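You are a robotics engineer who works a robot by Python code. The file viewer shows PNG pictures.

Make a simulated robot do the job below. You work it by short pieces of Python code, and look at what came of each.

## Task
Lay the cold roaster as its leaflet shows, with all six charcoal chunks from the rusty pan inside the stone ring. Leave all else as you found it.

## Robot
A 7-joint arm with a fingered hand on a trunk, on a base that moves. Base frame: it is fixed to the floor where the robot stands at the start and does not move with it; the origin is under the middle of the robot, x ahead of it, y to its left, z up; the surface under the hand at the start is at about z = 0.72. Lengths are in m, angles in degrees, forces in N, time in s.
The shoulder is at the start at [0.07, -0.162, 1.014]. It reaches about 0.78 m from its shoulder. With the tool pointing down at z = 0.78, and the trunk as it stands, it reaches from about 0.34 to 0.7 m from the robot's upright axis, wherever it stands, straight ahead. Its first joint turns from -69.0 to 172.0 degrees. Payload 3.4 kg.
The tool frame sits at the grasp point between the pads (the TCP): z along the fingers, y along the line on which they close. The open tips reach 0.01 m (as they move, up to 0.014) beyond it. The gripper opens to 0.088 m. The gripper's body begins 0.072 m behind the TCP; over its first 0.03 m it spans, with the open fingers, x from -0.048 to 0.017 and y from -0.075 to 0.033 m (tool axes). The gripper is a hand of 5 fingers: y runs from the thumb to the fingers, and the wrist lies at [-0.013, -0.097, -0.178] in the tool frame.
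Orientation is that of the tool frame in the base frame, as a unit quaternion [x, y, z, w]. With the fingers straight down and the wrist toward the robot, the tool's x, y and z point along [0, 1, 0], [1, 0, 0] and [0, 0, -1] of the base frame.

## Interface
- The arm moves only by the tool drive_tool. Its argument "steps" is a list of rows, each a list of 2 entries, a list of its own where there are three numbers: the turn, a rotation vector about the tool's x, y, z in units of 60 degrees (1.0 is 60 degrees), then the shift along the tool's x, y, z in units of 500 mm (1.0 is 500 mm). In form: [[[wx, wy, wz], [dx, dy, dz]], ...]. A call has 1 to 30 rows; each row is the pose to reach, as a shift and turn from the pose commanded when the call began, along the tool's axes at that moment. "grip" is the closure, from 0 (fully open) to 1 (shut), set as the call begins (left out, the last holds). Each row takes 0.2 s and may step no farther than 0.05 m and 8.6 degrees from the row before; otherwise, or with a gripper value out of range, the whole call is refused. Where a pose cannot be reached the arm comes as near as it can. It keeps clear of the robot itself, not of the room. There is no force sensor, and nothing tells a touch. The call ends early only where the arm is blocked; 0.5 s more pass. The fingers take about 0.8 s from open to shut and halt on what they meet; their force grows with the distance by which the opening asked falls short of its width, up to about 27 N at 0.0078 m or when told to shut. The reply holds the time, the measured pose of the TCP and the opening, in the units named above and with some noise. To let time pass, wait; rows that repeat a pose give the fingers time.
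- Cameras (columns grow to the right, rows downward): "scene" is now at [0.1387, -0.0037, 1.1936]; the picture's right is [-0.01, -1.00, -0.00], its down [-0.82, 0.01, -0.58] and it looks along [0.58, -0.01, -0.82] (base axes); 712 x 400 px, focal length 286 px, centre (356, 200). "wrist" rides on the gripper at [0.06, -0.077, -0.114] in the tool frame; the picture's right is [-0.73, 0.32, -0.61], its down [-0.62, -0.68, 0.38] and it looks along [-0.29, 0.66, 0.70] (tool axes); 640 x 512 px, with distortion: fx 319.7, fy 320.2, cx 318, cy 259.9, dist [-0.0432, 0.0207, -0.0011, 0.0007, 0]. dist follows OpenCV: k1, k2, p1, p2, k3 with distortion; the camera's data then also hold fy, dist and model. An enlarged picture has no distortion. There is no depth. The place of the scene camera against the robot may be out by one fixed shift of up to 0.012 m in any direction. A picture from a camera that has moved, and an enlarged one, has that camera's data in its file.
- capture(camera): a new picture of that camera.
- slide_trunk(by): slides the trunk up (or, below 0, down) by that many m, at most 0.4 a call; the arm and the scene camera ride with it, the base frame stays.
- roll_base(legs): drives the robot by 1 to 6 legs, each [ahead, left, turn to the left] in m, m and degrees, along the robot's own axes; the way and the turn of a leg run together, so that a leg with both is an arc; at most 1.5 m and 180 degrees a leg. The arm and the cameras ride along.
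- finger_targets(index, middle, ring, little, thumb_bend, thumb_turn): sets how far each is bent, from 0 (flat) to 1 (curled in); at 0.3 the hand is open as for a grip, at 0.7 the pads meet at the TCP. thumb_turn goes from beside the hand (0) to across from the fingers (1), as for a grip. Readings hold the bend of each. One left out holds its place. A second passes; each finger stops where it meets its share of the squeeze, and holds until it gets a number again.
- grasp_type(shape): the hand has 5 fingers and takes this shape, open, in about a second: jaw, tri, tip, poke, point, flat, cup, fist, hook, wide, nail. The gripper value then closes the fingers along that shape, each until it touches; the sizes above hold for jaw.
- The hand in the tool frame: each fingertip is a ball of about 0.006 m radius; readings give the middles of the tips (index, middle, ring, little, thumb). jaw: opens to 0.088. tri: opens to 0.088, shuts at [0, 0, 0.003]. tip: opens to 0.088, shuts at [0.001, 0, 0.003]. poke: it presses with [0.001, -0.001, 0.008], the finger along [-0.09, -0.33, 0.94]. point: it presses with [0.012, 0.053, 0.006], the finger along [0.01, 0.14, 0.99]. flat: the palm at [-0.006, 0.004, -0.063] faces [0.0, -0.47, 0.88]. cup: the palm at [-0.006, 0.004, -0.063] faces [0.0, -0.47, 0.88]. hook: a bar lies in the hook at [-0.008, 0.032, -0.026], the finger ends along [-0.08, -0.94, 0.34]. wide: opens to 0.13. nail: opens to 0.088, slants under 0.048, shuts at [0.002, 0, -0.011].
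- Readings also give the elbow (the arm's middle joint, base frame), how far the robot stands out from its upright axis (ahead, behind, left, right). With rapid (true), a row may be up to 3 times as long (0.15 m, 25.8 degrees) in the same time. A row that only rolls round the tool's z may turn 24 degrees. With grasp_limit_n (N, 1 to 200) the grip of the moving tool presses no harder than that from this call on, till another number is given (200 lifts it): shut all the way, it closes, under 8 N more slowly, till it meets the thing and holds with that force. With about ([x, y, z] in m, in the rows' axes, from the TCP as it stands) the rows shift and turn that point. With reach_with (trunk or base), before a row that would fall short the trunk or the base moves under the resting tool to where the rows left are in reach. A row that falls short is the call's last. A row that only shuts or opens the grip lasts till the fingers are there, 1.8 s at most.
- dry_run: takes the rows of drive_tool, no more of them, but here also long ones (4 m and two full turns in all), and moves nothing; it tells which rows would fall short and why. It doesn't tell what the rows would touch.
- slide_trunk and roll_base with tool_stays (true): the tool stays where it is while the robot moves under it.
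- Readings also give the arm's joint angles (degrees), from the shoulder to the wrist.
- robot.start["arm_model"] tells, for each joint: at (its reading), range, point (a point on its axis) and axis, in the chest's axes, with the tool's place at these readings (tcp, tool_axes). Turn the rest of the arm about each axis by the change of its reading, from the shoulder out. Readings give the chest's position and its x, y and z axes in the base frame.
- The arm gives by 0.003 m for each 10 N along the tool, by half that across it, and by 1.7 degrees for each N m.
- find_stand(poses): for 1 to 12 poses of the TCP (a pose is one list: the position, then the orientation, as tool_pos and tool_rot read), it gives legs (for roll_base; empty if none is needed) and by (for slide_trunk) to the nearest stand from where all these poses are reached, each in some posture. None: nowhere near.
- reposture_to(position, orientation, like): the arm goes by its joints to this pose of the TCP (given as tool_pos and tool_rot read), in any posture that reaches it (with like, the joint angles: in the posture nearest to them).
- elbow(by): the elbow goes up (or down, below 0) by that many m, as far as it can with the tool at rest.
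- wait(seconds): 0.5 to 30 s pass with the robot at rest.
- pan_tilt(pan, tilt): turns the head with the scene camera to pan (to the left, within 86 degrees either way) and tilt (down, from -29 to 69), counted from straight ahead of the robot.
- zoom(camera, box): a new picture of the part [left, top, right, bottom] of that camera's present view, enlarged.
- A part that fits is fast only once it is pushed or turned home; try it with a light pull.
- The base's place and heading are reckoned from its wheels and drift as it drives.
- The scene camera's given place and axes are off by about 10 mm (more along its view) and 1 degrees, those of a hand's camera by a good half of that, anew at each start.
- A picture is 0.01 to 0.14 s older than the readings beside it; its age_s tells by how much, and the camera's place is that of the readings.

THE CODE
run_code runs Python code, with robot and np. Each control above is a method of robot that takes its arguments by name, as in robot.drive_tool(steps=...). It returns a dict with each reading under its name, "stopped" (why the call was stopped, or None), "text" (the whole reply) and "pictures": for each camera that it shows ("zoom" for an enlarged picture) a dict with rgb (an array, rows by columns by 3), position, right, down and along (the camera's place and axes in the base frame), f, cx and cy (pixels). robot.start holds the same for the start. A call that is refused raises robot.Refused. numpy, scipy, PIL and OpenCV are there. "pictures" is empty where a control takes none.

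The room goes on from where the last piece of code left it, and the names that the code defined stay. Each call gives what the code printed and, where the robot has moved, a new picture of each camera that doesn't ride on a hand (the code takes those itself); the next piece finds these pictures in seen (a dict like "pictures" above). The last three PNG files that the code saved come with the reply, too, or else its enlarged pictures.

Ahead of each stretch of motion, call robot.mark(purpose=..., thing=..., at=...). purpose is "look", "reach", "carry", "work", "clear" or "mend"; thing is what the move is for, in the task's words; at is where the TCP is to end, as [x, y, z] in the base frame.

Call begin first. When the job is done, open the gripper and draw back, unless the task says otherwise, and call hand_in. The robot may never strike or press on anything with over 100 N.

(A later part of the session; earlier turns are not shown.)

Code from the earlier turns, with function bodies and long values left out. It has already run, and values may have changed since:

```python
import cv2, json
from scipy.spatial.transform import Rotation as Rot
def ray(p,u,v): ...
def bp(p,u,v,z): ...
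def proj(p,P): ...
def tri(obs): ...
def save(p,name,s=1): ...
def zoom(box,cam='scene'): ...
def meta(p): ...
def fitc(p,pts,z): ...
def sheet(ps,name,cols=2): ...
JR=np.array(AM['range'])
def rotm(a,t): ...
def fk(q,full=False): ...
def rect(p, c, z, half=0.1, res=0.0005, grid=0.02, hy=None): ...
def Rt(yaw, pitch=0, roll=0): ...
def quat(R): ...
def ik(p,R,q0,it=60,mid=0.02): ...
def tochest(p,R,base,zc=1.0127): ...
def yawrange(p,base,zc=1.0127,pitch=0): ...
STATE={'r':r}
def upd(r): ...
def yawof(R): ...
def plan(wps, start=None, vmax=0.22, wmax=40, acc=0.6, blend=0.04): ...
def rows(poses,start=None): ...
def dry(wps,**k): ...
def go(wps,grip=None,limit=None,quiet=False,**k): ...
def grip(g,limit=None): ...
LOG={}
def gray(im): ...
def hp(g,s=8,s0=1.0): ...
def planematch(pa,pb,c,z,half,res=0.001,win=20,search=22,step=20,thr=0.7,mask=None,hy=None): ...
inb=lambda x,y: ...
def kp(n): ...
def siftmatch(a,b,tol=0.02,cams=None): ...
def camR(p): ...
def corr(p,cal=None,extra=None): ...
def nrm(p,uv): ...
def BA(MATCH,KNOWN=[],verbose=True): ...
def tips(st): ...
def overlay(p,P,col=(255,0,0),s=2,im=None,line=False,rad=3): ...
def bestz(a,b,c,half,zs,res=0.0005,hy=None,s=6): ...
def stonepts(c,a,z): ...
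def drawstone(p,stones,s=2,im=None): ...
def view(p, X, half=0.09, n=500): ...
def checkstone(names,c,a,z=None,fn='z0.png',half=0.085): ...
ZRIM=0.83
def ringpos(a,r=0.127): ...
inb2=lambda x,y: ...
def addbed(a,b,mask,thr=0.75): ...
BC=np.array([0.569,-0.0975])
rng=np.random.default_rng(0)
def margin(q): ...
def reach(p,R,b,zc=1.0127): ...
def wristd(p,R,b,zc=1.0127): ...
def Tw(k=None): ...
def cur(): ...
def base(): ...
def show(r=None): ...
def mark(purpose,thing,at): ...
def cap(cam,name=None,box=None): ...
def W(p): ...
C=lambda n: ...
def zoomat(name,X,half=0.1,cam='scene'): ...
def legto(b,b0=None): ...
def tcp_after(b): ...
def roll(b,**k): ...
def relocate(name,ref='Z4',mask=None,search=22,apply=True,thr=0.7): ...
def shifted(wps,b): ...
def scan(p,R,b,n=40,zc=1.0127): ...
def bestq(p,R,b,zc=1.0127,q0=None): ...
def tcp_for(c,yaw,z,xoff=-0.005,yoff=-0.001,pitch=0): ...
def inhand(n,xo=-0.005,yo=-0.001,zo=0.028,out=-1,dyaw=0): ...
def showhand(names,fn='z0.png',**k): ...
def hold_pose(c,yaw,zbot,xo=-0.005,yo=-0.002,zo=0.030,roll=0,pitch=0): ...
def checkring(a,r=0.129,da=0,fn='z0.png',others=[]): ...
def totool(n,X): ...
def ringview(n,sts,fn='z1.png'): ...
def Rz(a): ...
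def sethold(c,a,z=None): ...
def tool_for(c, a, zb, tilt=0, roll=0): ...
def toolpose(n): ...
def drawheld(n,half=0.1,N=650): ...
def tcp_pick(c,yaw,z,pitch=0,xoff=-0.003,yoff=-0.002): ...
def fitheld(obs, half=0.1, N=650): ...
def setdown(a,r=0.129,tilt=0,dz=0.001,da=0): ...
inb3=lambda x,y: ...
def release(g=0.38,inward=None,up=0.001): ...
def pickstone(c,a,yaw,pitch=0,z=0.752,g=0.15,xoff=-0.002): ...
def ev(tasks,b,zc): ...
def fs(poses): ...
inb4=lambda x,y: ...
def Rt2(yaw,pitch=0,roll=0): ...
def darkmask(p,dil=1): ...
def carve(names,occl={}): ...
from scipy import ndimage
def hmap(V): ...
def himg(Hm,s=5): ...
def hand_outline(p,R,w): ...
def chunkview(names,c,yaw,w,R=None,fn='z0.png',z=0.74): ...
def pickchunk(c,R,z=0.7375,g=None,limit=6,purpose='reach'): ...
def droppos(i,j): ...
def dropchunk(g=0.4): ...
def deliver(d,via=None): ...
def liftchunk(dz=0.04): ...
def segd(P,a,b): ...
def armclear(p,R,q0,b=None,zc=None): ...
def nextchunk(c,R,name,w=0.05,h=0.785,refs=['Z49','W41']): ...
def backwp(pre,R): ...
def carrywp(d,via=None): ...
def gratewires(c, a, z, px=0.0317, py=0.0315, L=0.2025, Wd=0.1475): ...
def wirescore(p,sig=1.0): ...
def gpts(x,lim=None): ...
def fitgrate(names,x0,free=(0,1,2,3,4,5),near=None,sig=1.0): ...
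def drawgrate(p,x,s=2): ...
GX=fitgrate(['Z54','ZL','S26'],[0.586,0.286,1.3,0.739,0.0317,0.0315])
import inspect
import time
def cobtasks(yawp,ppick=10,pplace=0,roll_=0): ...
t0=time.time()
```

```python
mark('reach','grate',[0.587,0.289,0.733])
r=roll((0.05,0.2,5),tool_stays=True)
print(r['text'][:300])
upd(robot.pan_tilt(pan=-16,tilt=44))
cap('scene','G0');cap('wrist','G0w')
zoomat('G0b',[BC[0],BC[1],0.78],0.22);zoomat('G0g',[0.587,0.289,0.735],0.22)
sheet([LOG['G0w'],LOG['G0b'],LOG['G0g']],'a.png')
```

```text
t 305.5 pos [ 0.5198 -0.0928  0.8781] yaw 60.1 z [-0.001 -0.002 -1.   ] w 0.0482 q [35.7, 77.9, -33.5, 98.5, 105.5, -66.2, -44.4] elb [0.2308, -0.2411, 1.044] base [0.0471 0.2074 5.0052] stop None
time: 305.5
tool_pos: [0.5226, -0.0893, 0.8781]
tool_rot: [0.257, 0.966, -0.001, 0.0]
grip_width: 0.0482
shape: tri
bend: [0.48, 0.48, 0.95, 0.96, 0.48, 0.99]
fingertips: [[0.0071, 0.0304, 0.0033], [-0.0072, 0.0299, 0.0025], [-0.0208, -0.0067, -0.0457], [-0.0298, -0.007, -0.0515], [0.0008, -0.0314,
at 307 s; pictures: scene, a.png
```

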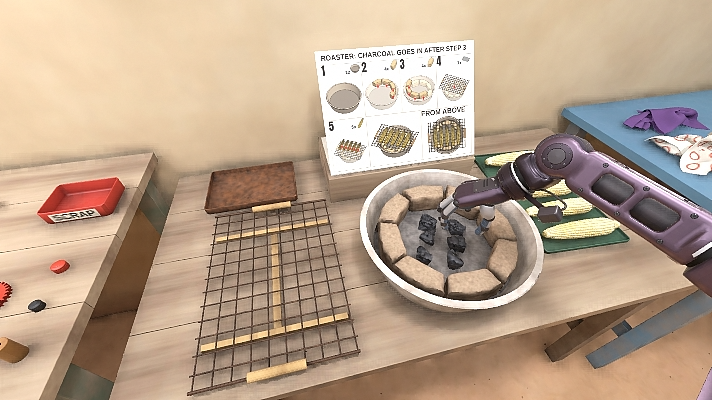

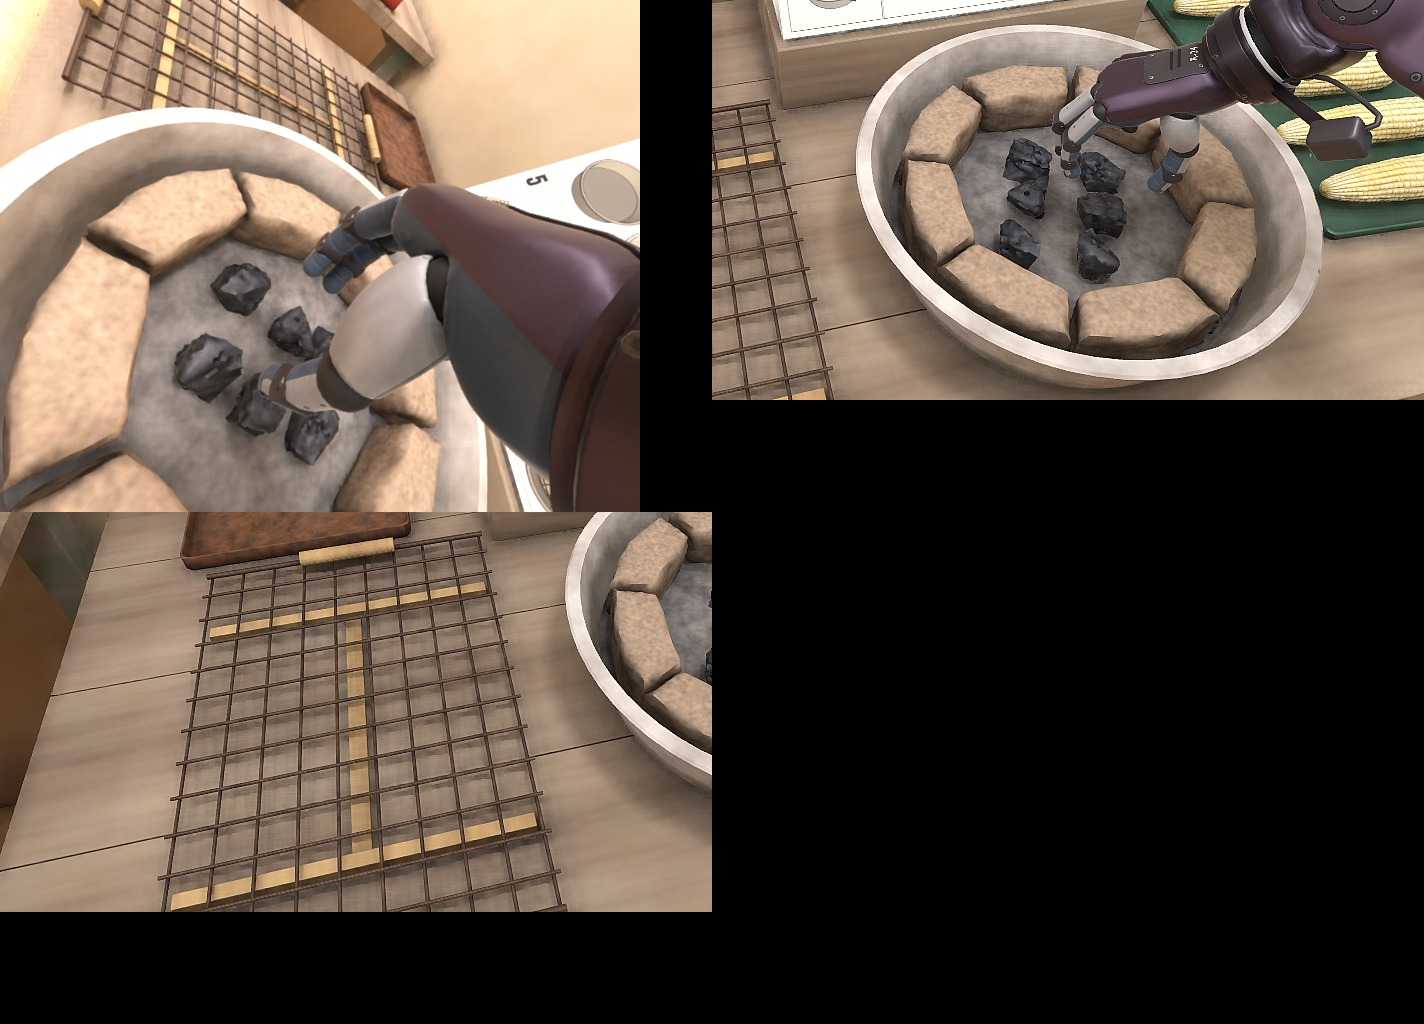

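```python
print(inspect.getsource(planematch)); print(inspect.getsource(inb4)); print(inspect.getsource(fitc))
x=relocate('G0w',ref='c6w',mask=lambda P:np.linalg.norm(np.asarray(P)[...,:2]-BC,axis=-1)<0.08,search=14,apply=False)
g1=fitgrate(['G0','G0g'],GX)
g2=fitgrate(['G0w'],GX,free=(0,1,2))
print(GX)
```

```text
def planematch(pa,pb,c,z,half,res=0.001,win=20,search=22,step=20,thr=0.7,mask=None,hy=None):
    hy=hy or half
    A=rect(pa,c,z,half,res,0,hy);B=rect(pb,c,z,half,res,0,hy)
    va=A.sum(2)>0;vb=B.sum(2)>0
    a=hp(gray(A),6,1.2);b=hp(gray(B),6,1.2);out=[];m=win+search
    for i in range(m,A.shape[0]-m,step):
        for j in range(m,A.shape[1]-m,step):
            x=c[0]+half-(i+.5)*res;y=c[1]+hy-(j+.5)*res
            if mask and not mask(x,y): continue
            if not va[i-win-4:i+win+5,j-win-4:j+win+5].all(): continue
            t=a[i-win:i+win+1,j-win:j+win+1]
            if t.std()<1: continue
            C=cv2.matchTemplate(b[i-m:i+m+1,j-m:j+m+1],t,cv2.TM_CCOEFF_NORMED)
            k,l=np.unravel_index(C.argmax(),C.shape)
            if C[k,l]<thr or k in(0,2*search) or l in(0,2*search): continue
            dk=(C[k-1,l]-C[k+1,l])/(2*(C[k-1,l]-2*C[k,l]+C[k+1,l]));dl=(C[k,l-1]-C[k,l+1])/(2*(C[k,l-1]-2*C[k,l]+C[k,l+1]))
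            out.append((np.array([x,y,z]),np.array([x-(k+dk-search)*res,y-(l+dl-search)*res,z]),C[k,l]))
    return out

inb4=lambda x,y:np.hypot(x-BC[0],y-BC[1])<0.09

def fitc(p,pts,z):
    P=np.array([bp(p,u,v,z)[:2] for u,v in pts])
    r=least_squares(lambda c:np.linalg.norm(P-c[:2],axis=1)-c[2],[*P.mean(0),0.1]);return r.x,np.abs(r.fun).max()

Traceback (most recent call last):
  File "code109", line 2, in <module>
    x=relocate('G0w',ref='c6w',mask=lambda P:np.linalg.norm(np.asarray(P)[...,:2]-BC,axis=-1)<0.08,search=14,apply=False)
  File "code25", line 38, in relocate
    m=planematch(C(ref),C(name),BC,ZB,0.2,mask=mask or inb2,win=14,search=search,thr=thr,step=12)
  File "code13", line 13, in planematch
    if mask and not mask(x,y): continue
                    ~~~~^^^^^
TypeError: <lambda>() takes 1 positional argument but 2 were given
at 307 s; pictures: none, as the robot has not moved
```

```python
x=relocate('G0w',ref='c6w',mask=inb4,search=14,apply=False)
try: x=relocate('G0b',mask=inb4,search=14,apply=False,thr=0.6)
except Exception as e: print(e)
g1=fitgrate(['G0','G0g'],GX)
g2=fitgrate(['G0w'],GX,free=(0,1,2))
g3=fitgrate(['c6w'],GX,free=(0,1,2))
print(GX)
th=np.linspace(0,2*np.pi,100)
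rim=lambda c,r,z:np.stack([c[0]+r*np.cos(th),c[1]+r*np.sin(th),np.full_like(th,z)],1)
im=overlay(C('G0b'),rim(BC,0.19,ZRIM),line=True);im=overlay(C('G0b'),rim(BC,0.178,ZRIM),line=True,im=im)
sheet([im,drawgrate(C('G0g'),g1)],'a.png',cols=1)
```

```text
reloc n 174 shift [-0.002  -0.0058] deg -0.4655760489331428 res 0.00021573953923279682
reloc n 27 shift [-0.0009 -0.001 ] deg -0.4918190457297 res 0.00031753787766522837
grate [0.5838 0.29   1.5914 0.7365 0.0319 0.0318] score 0.22
grate [0.5849 0.2938 1.8262 0.7337 0.032  0.032 ] score 0.133
grate [0.5857 0.2878 1.3241 0.7337 0.032  0.032 ] score 0.131
[0.5871 0.2892 1.1857 0.7336 0.032  0.032 ]
at 307 s; pictures: a.png
```

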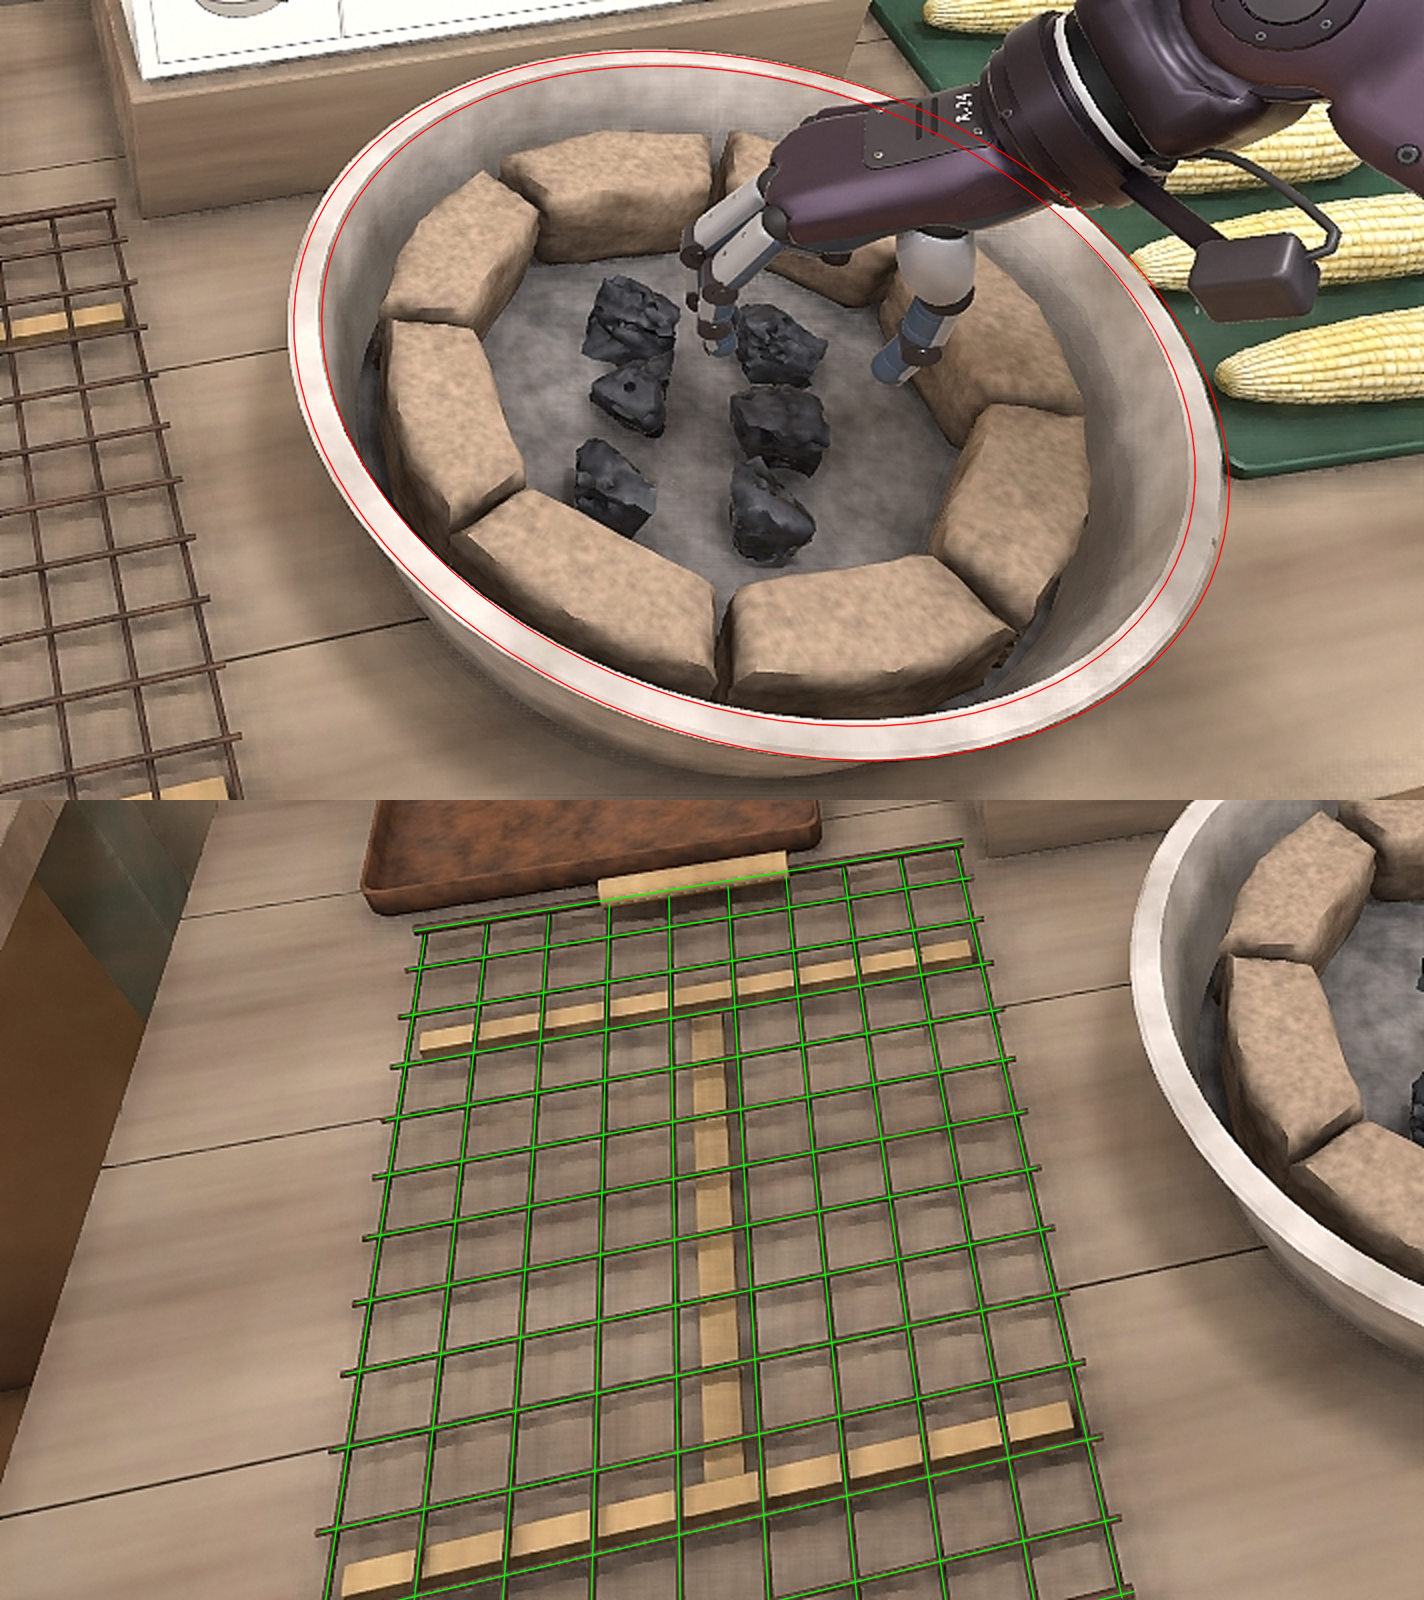

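```python
x=relocate('G0w',ref='c6w',mask=inb4,search=14,apply=True)
show()
Rg=Rt(91.2)
wps=[((0.565,0.16,0.875),Rt(82),0.25,0.07),((0.5857,0.2875,0.80),Rg,0.22,0.03),((0.5857,0.2875,0.762),Rg,0.12)]
t=dry(wps)
if 'every row' in t:
    mark('reach','grate',[0.5857,0.2875,0.733])
    go(wps)
    cap('wrist','G1w');zoomat('G1z',[0.586,0.288,0.74],0.07);zoomat('G1wz',[0.586,0.288,0.74],0.06,'wrist')
    g=fitgrate(['G1w'],GX,free=(0,1,2,3),near=0.16,sig=2)
    print(STATE['r']['fingertips'])
    sheet([drawgrate(C('G1w'),g,1),LOG['G1z'],LOG['G1wz']],'a.png')
```

```text
reloc n 174 shift [-0.002  -0.0058] deg -0.4655760489331428 res 0.00021573953923279682
t 306.8 pos [ 0.5178 -0.0981  0.878 ] yaw 59.6 z [-0.001 -0.002 -1.   ] w 0.0482 q [35.6, 77.9, -33.6, 98.5, 105.4, -66.1, -44.4] elb [0.2309, -0.2395, 1.0417] base [0.0478 0.2057 4.5397] stop None
12 every row is in reach
fingertips at the last pose, as now bent (base frame): [[0.578, 0.328, 0.759], [0.592, 0.328, 0.759], [0.607, 0.293, 0.808], [0.616, 0.292, 0.814], [0.586, 0.267, 0.76]]
t 310.3 pos [0.5861 0.2893 0.7621] yaw 91.0 z [ 0.004  0.004 -1.   ] w 0.0482 q [60.6, 15.3, -67.1, 65.3, 85.3, -63.4, -48.8] elb [0.4123, 0.0189, 0.9582] base [0.0478 0.2057 4.5397] stop None
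grate [0.5865 0.2844 1.0936 0.7337 0.032  0.032 ] score 0.156
[[0.0071, 0.0304, 0.0033], [-0.0072, 0.0299, 0.0025], [-0.0208, -0.0067, -0.0457], [-0.0298, -0.007, -0.0515], [-0.0002, -0.0305, 0.0023]]
at 310 s; pictures: scene, a.png
```

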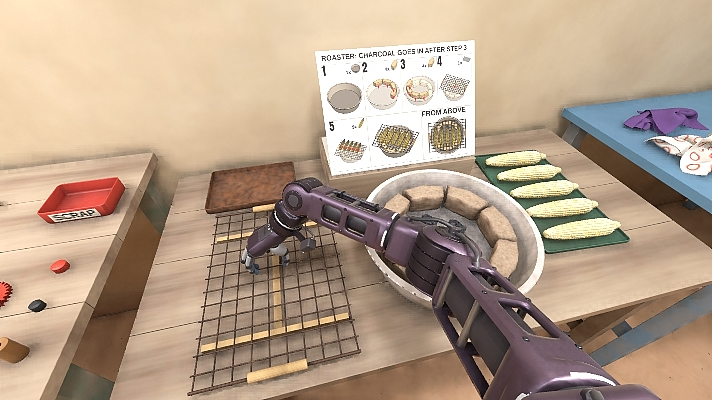

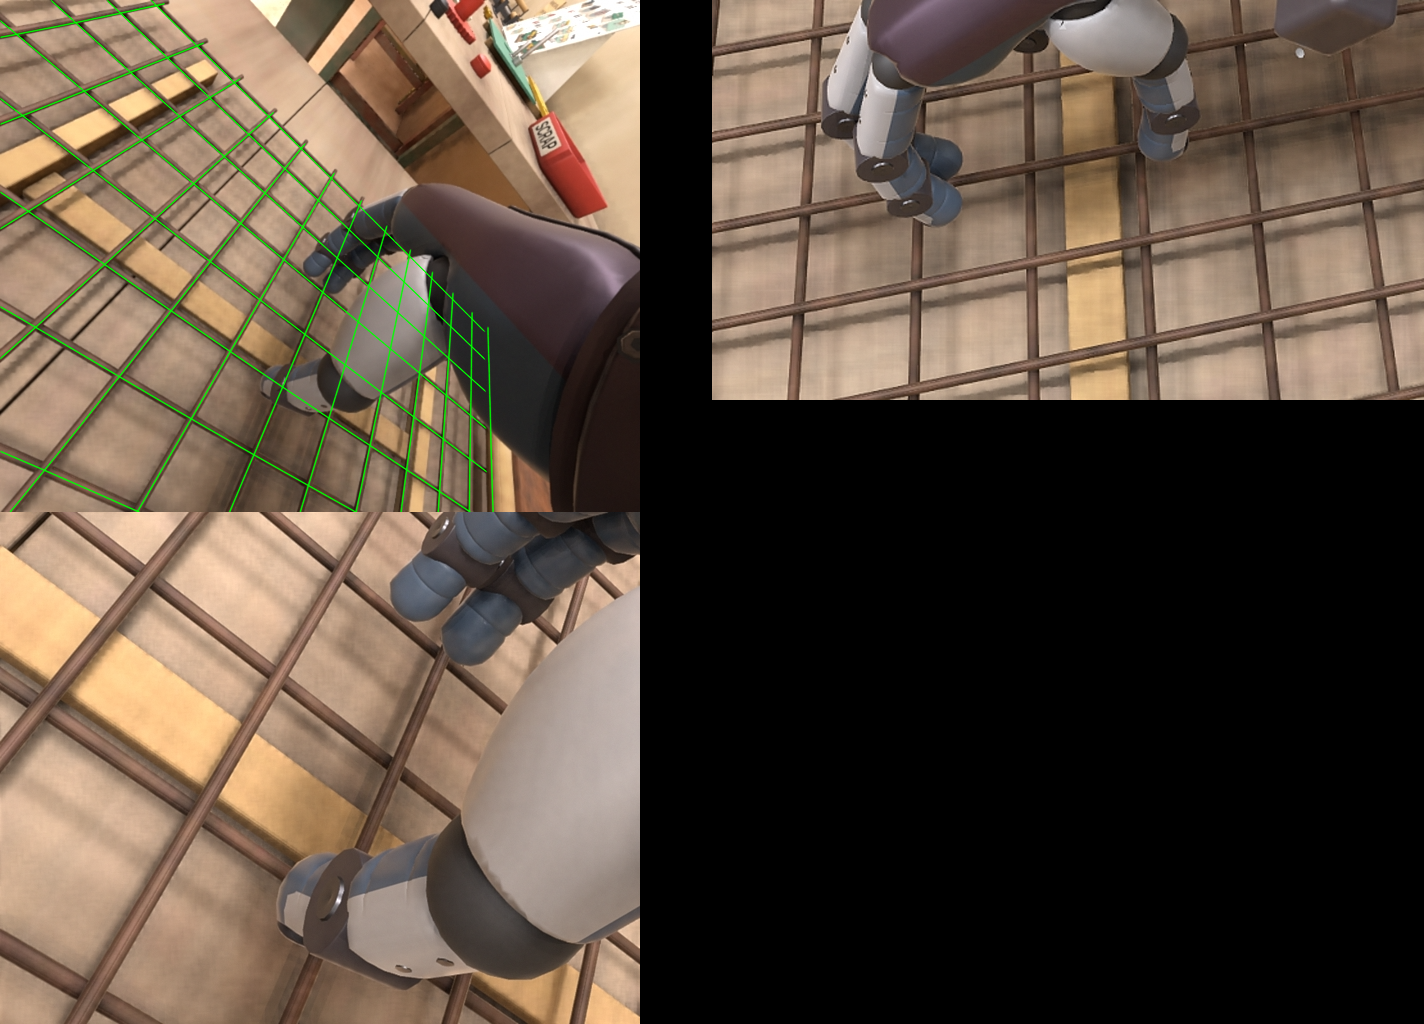

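```python
def tipsw():
    p,R=cur();return p+np.array(STATE['r']['fingertips'])@R.T
def drawtips(p,im,s):
    for X in tipsw()[[0,1,4]]:
        u,v=(proj(p,X)[0]+0.5)*s-0.5;d=(X-p['position'])@p['along']
        cv2.circle(im,(int(u*8),int(v*8)),int(0.006*p['f']/d*s*8),(255,0,0),1,cv2.LINE_AA,3)
    return im
g=fitgrate(['G1w'],[0.5865,0.2844,1.1,0.7355,0.032,0.032],free=(0,1,2,3),near=0.12,sig=2.5)
g4=fitgrate(['G1z'],[0.585,0.287,1.1,0.7345,0.032,0.032],free=(0,1,2,3),near=0.12,sig=3.5)
sheet([drawtips(C('G1wz'),drawgrate(C('G1wz'),g,1.4),1.4),drawtips(C('G1z'),drawgrate(C('G1z'),g,1.4),1.4)],'a.png')
```

```text
grate [0.5865 0.2848 1.2234 0.7335 0.032  0.032 ] score 0.157
grate [0.5891 0.2851 0.8457 0.725  0.032  0.032 ] score 0.063
at 310 s; pictures: a.png
```

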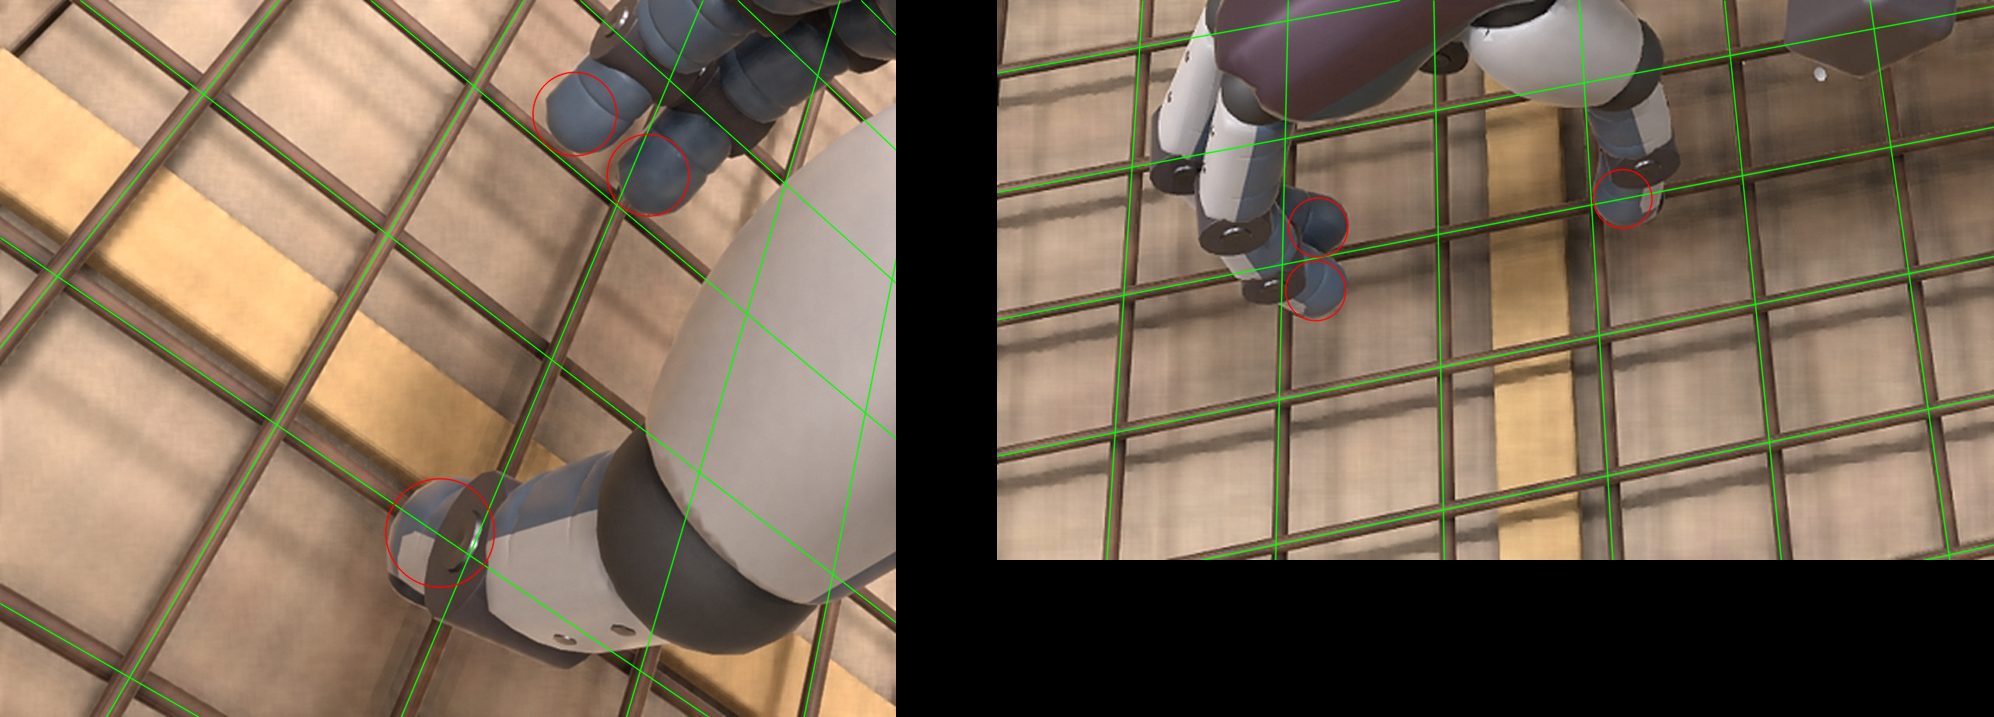

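```python
GC=np.array([0.5865,0.2846]);Rg=Rt(91.15)
go([((*GC,0.749),Rg,0.06,0.004),((*GC,0.7338),Rg,0.03)],grip=0.5)
print(tipsw())
zoomat('G2z',[0.586,0.285,0.735],0.06);zoomat('G2wz',[0.586,0.285,0.735],0.05,'wrist');cap('wrist','G2w')
g2=fitgrate(['G2w'],g,free=(0,1,2,3),near=0.12,sig=2.5)
sheet([drawtips(C('G2wz'),drawgrate(C('G2wz'),g,1.4),1.4),drawtips(C('G2z'),drawgrate(C('G2z'),g,1.4),1.4)],'a.png')
```

```text
t 311.6 pos [0.5861 0.283  0.7349] yaw 91.0 z [ 0.002 -0.004 -1.   ] w 0.0437 q [58.3, 14.5, -67.1, 61.8, 85.0, -61.8, -52.5] elb [0.4045, 0.0249, 0.9427] base [0.0478 0.2057 4.5397] stop None
[[0.5791 0.3112 0.7325]
 [0.5921 0.311  0.7322]
 [0.6069 0.2769 0.7807]
 [0.6159 0.2768 0.7865]
 [0.5875 0.2539 0.7332]]
grate [0.5865 0.2842 1.1686 0.7333 0.032  0.032 ] score 0.152
at 312 s; pictures: scene, a.png
```

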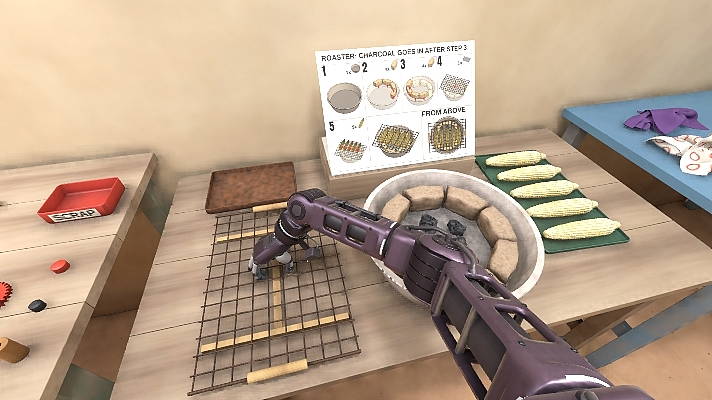

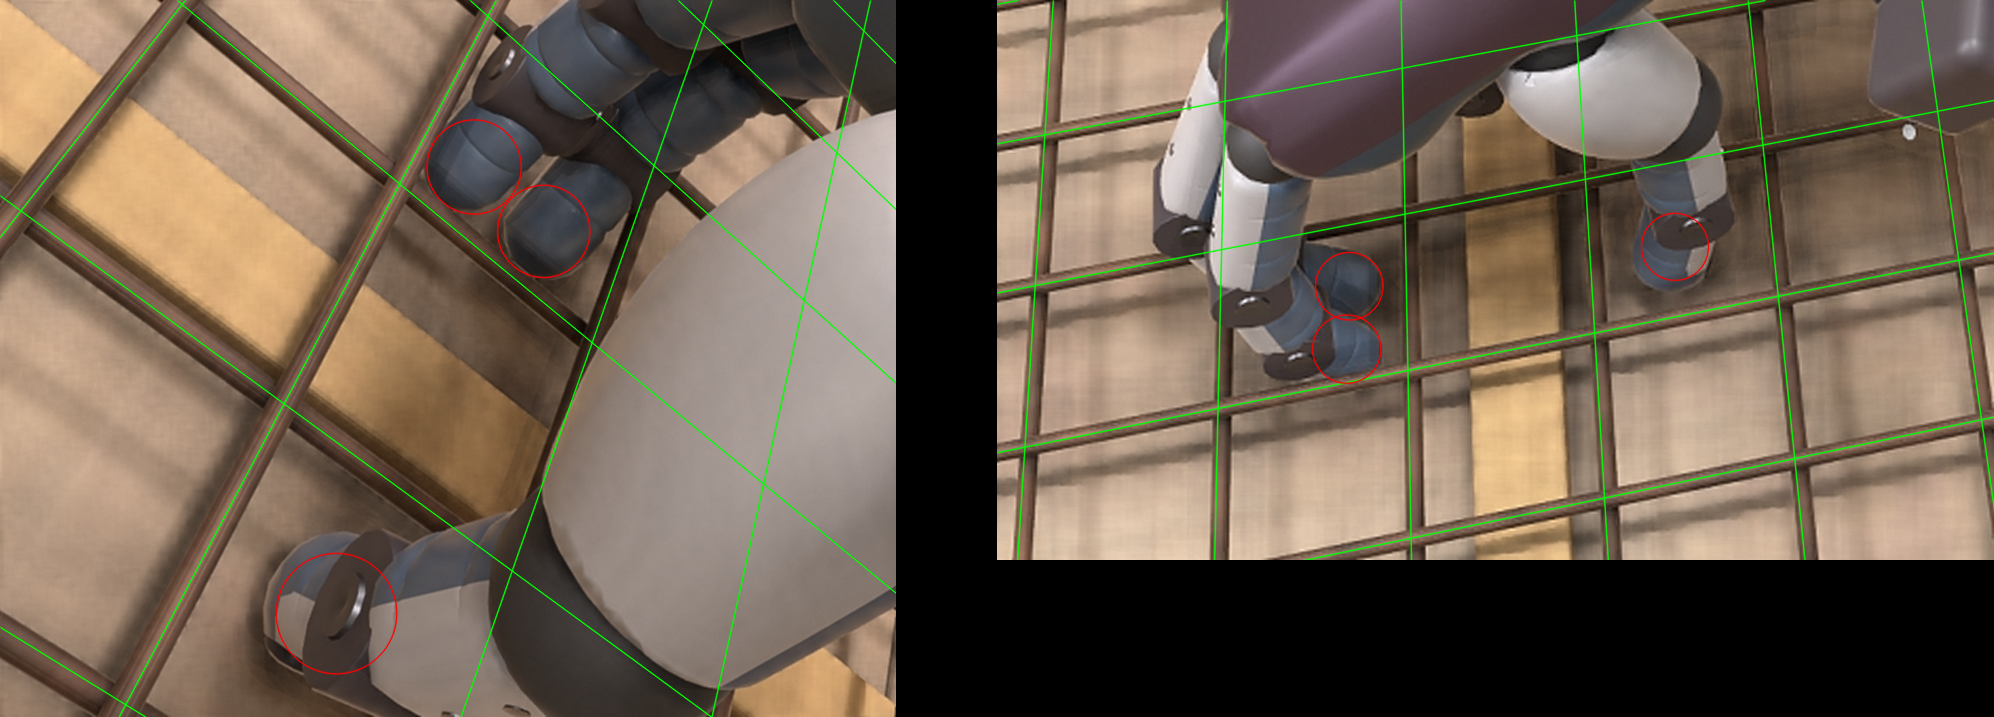

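```python
p,R=cur()
upd(robot.drive_tool(steps=rows([(p+[0,0.001,-0.002],R),(p+[0,0.0013,-0.0033],R)])));show();print(tipsw()[[0,1,4]])
grip(1.0,200)
print(tipsw()[[0,1,4]])
zoomat('G3z',[0.586,0.285,0.735],0.06);zoomat('G3wz',[0.586,0.285,0.735],0.05,'wrist');cap('wrist','G3w')
g3=fitgrate(['G3w'],g,free=(0,1,2,3),near=0.12,sig=2.5)
sheet([drawtips(C('G3wz'),drawgrate(C('G3wz'),g,1.4),1.4),drawtips(C('G3z'),drawgrate(C('G3z'),g,1.4),1.4)],'a.png')
```

```text
t 312.4 pos [0.5853 0.2849 0.7305] yaw 91.0 z [ 0.002 -0.002 -1.   ] w 0.0437 q [58.1, 14.2, -67.2, 61.4, 84.9, -61.6, -52.7] elb [0.4063, 0.0238, 0.9431] base [0.0478 0.2057 4.5397] stop None
[[0.5784 0.3131 0.7281]
 [0.5913 0.3129 0.7279]
 [0.5867 0.2559 0.7288]]
t 313.6 pos [0.5865 0.2843 0.7295] yaw 91.0 z [ 0.    -0.004 -1.   ] w 0.0237 q [58.0, 14.2, -67.2, 61.3, 84.9, -61.5, -52.8] elb [0.4043, 0.0255, 0.9421] base [0.0478 0.2057 4.5397] stop None
[[0.0065, 0.0187, 0.0034], [-0.0085, 0.0122, 0.0009], [-0.0212, -0.0061, -0.048], [-0.0307, -0.0074, -0.0519], [0.0012, -0.0132, 0.0013]] [0.6, 0.65, 0.97, 0.97, 0.6, 1.0]
[[0.5796 0.3029 0.726 ]
 [0.5947 0.2967 0.7286]
 [0.5855 0.2711 0.7283]]
grate [0.5897 0.2944 4.4312 0.7266 0.032  0.032 ] score 0.07
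at 314 s; pictures: scene, a.png
```

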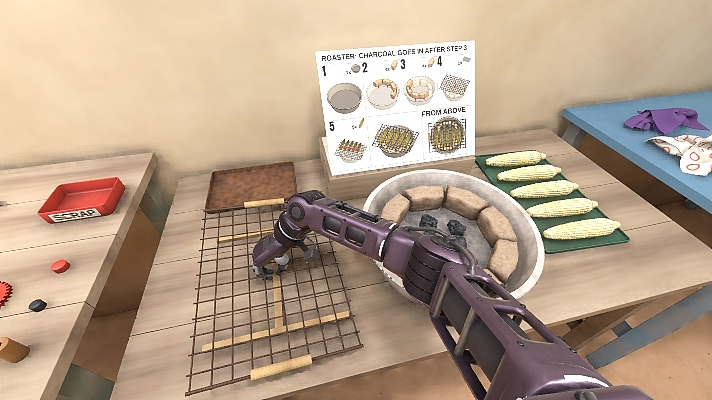

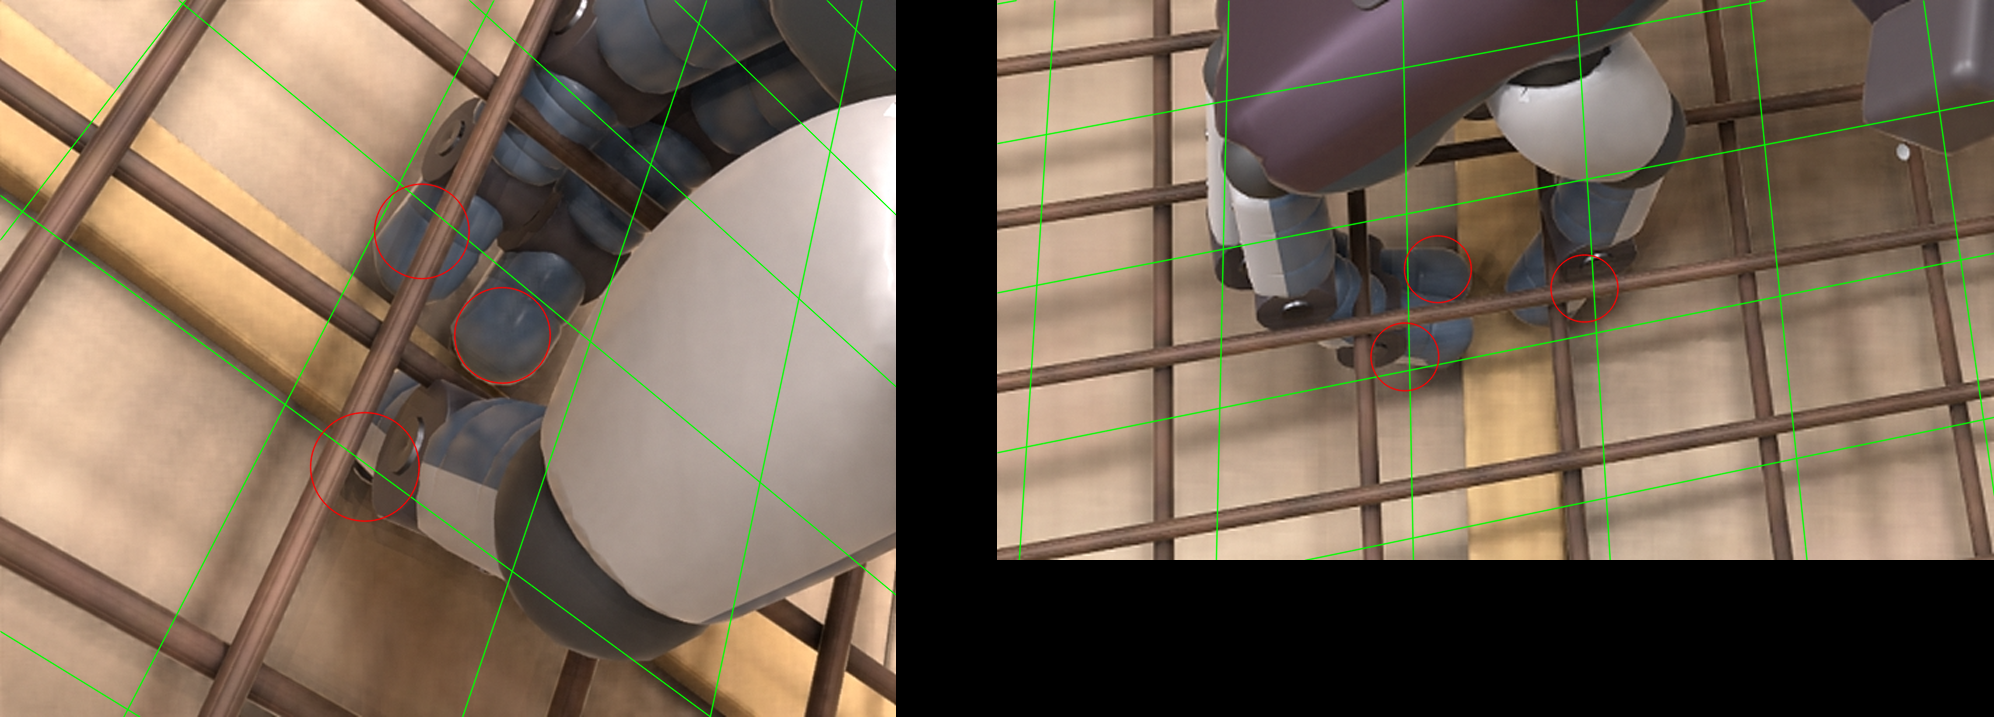

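```python
from scipy.optimize import minimize
GP0=gpts(np.array([0,0,0,0,0.032,0.032]))
def gR(x): return Rot.from_euler('zyx',[0,0,0]).as_matrix()@Rot.from_euler('ZYX',x[3:6],degrees=True).as_matrix()
def g6pts(x): return GP0@gR(x).T+x[:3]
def fit6(names,x0,sig=1.0,near=None,tries=4,spread=1.0,free=range(6)):
    cams=[C(n) for n in names];sig=np.broadcast_to(sig,len(names));S=[wirescore(p,s) for p,s in zip(cams,sig)];x0=np.array(x0,float);sc=np.array([0.002,0.002,0.002,0.6,0.6,0.6]);free=list(free)
    P0=g6pts(x0);sel=[]
    for p in cams:
        uv=proj(p,P0);H,Wd=p['rgb'].shape[:2];m=(uv[:,0]>8)&(uv[:,0]<Wd-8)&(uv[:,1]>8)&(uv[:,1]<H-8)&((P0-p['position'])@p['along']>0.4*np.linalg.norm(P0-p['position'],axis=1))
        if near is not None: m&=np.linalg.norm(P0[:,:2]-x0[:2],axis=1)<near
        sel.append(m)
    def full(y): x=x0.copy();x[free]+=y*sc[free];return x
    def f(y):
        P=g6pts(full(y));t=0
        for p,s,m in zip(cams,S,sel):
            uv=proj(p,P[m]);t-=np.clip(ndimage.map_coordinates(s,[uv[:,1],uv[:,0]],order=1,mode='nearest'),-0.1,0.4).mean()
        return t
    n=len(free);best=min((minimize(f,s,method='Nelder-Mead',options=dict(initial_simplex=s+np.vstack([np.zeros(n),np.eye(n)]),xatol=0.02,fatol=1e-5)) for s in [np.zeros(n)]+[rng.normal(0,spread,n) for _ in range(tries)]),key=lambda r:r.fun)
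    x=full(best.x);print('grate6',x.round(4),'score',round(-best.fun/len(names),3));return x
def draw6(p,x,s=2):
    im=cv2.resize(p['rgb'],None,fx=s,fy=s,interpolation=cv2.INTER_CUBIC)
    for a,b in gratewires((0,0),0,0,0.032,0.032):
        P=np.linspace(a,b,30)@gR(x).T+x[:3];ok=(P-p['position'])@p['along']>0.4*np.linalg.norm(P-p['position'],axis=1)
        if ok.sum()>1: cv2.polylines(im,[np.round(((proj(p,P[ok])+0.5)*s-0.5)*8).astype(np.int32)],False,(0,255,0),1,cv2.LINE_AA,3)
    return im
zoomat('G3g',[0.587,0.289,0.745],0.25);cap('wrist','G3w')
st=LOG['G3w']['state'];print({k:st[k] for k in st if k in('time','fingertips','bend','grip_width','tool_pos')})
x6=fit6(['G3g'],[0.585,0.288,0.745,4,0,0],sig=1.3,tries=14,spread=2)
x6=fit6(['G3g','G3w'],x6,sig=[1,2],tries=6)
sheet([draw6(C('G3g'),x6,1.5),draw6(C('G3w'),x6,1.4)],'a.png')
```

```text
{'time': 313.6, 'tool_pos': [0.5875, 0.2939, 0.7295], 'grip_width': 0.0237, 'bend': [0.6, 0.65, 0.97, 0.97, 0.6, 1.0], 'fingertips': [[0.0065, 0.0187, 0.0034], [-0.0085, 0.0122, 0.0009], [-0.0212, -0.0061, -0.048], [-0.0307, -0.0074, -0.0519], [0.0012, -0.0132, 0.0013]]}
grate6 [ 0.5861  0.2894  0.7499  4.5332 -1.2952  7.0691] score 0.163
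grate6 [ 0.5868  0.2896  0.7493  4.6777 -0.9344  7.3724] score 0.156
at 314 s; pictures: none, as the robot has not moved
```

```python
upd(robot.wait(seconds=0.5));show();print(STATE['r']['fingertips'],STATE['r']['bend']);print(tipsw()[[0,1,4]])
zoomat('G4z',[0.586,0.285,0.735],0.05);zoomat('G4wz',[0.586,0.285,0.735],0.045,'wrist');cap('wrist','G4w');zoomat('G4g',[0.587,0.289,0.745],0.25)
x6=fit6(['G4g','G4w'],x6,sig=[1,2],tries=3)
sheet([drawtips(C('G4wz'),LOG['G4wz']['rgb'].copy(),1),drawtips(C('G4z'),LOG['G4z']['rgb'].copy(),1),draw6(C('G4w'),x6,1),draw6(C('G4g'),x6,1)],'a.png')
sheet([rect(C(n),(0.587,0.287),0.729,0.16,0.0005,0.02,0.16) for n in('G0g','G4g')],'b.png')
```

```text
t 314.8 pos [0.5852 0.2855 0.7305] yaw 91.2 z [ 0.004 -0.006 -1.   ] w 0.017 q [58.1, 14.2, -67.3, 61.5, 84.7, -61.6, -52.6] elb [0.4089, 0.0273, 0.942] base [0.0477 0.2057 4.5397] stop None
[[0.0066, 0.0111, 0.0023], [-0.0075, 0.0092, 0.0011], [-0.0211, -0.0048, -0.0552], [-0.0307, -0.0056, -0.0585], [-0.0016, -0.0088, -0.0001]] [0.68, 0.7, 1.0, 1.0, 0.62, 1.0]
[[0.5784 0.2965 0.7281]
 [0.5925 0.2949 0.7294]
 [0.587  0.2768 0.7307]]
grate6 [ 0.5871  0.2894  0.7494  4.0218 -0.888   7.4231] score 0.157
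at 315 s; pictures: scene, a.png, b.png
```

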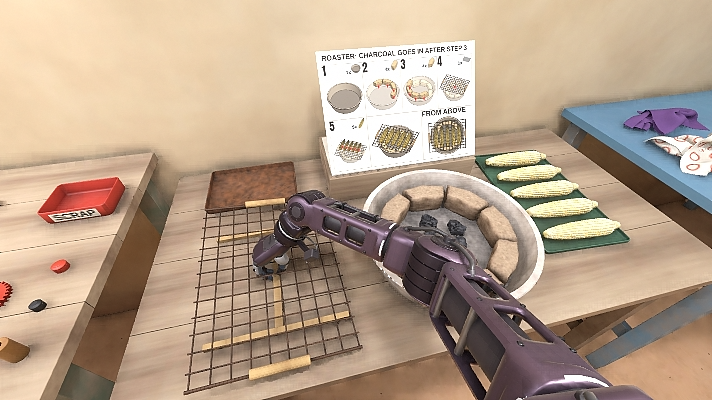

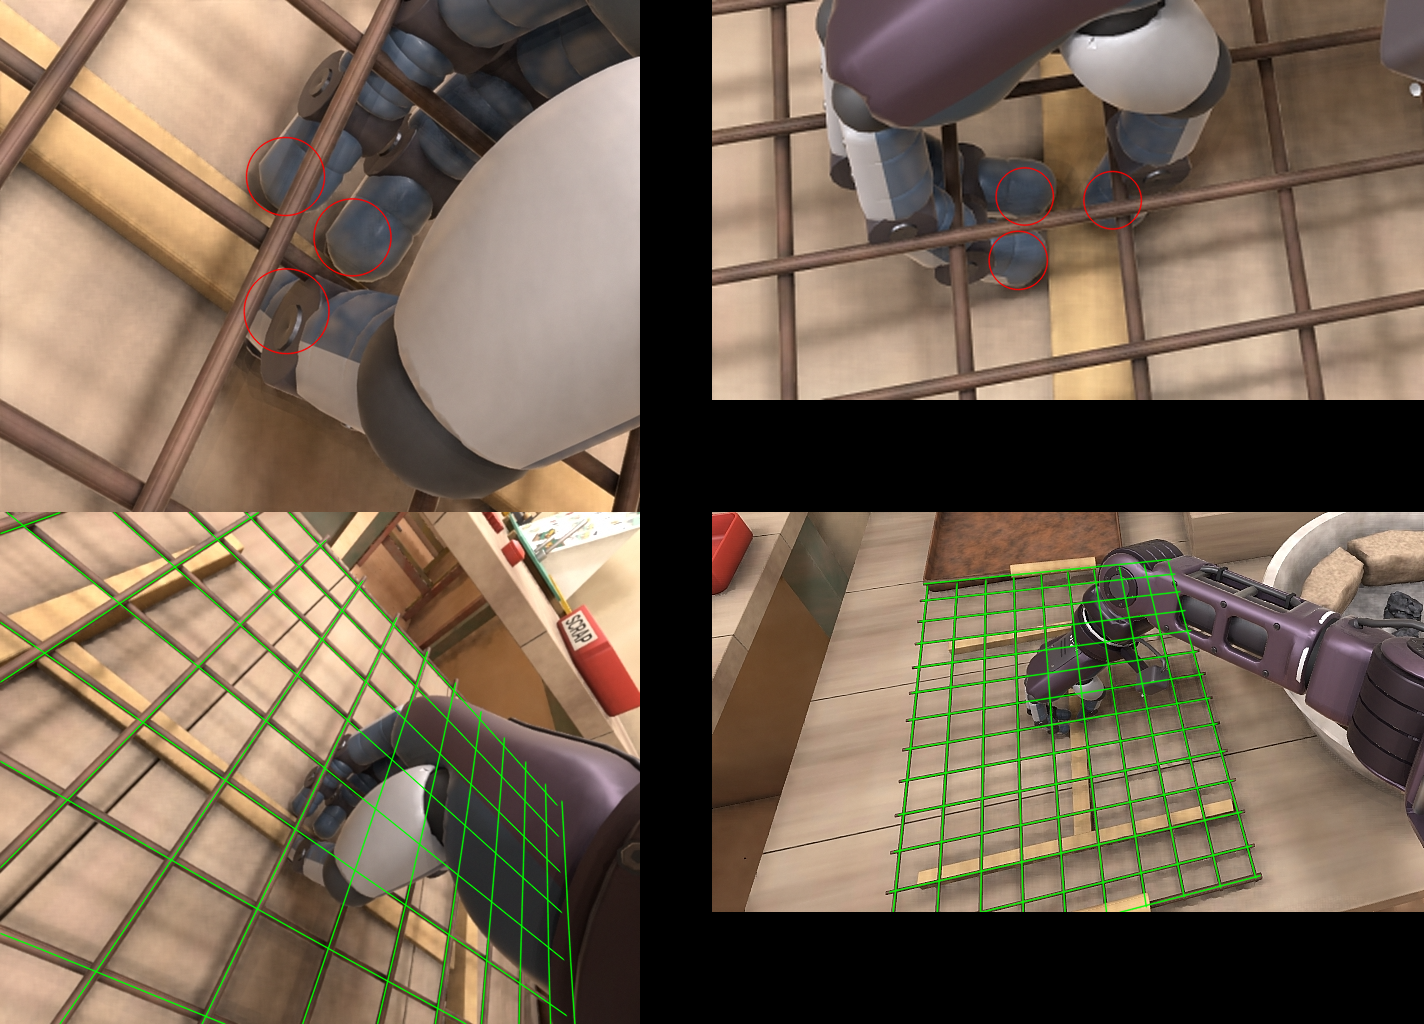

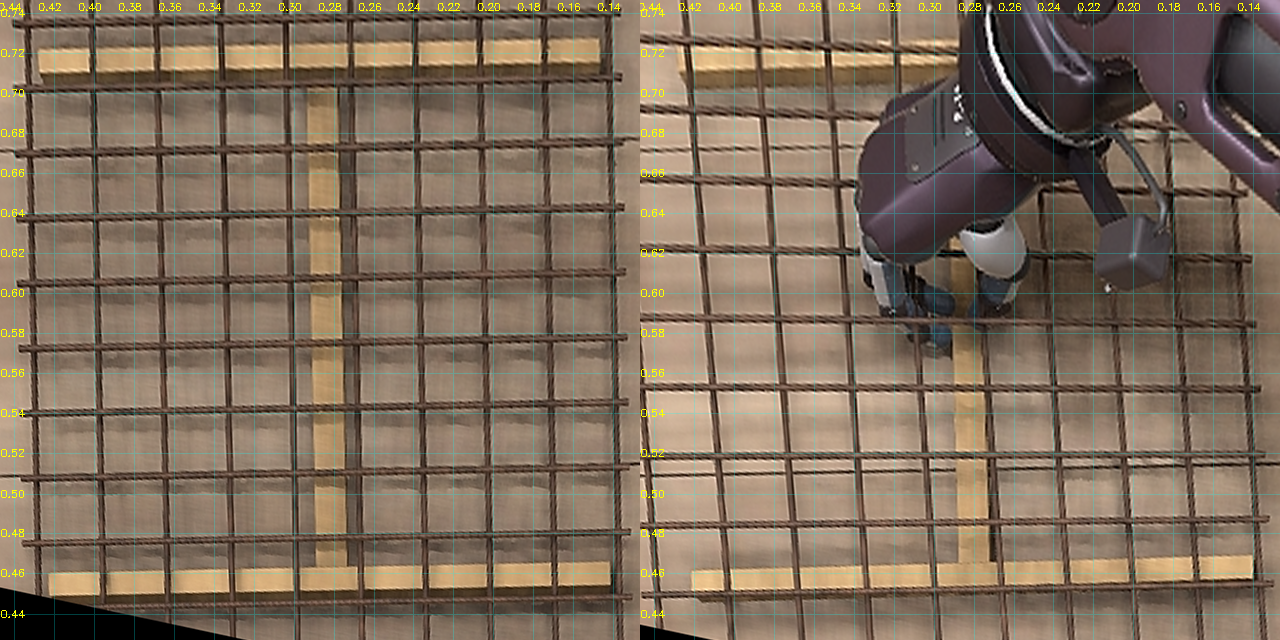

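```python
mark('carry','grate',[BC[0],BC[1],0.815])
p,R=cur()
go([(p+[0,0,0.012],R,0.03,0.004),(p+[0,0,0.035],R,0.06)])
print(STATE['r']['fingertips'],STATE['r']['bend'])
cap('wrist','G5w');zoomat('G5g',[0.587,0.289,0.775],0.27)
x6b=fit6(['G5g'],x6+[0,0,0.035,0,0,0],sig=1.3,tries=14,spread=2.5)
x6b=fit6(['G5g','G5w'],x6b,sig=[1,2],tries=4)
sheet([draw6(C('G5w'),x6b,1.3),draw6(C('G5g'),x6b,1.3)],'a.png')
```

```text
t 316.3 pos [0.5832 0.2857 0.7676] yaw 91.5 z [-0.002 -0.006 -1.   ] w 0.0131 q [61.7, 16.3, -68.5, 66.8, 86.5, -63.9, -47.8] elb [0.4151, 0.014, 0.9569] base [0.0478 0.2057 4.5397] stop None
[[0.0067, 0.0058, 0.0006], [-0.0084, -0.0016, -0.0021], [-0.0208, -0.0041, -0.0563], [-0.0312, -0.0043, -0.0584], [-0.001, -0.0046, -0.0014]] [0.72, 0.74, 1.0, 1.0, 0.64, 1.0]
grate6 [ 0.5868  0.292   0.7905  6.3482  2.1817 21.1193] score 0.181
grate6 [ 0.5871  0.2915  0.7899  6.3347  2.0708 21.2234] score 0.155
at 316 s; pictures: scene, a.png
```

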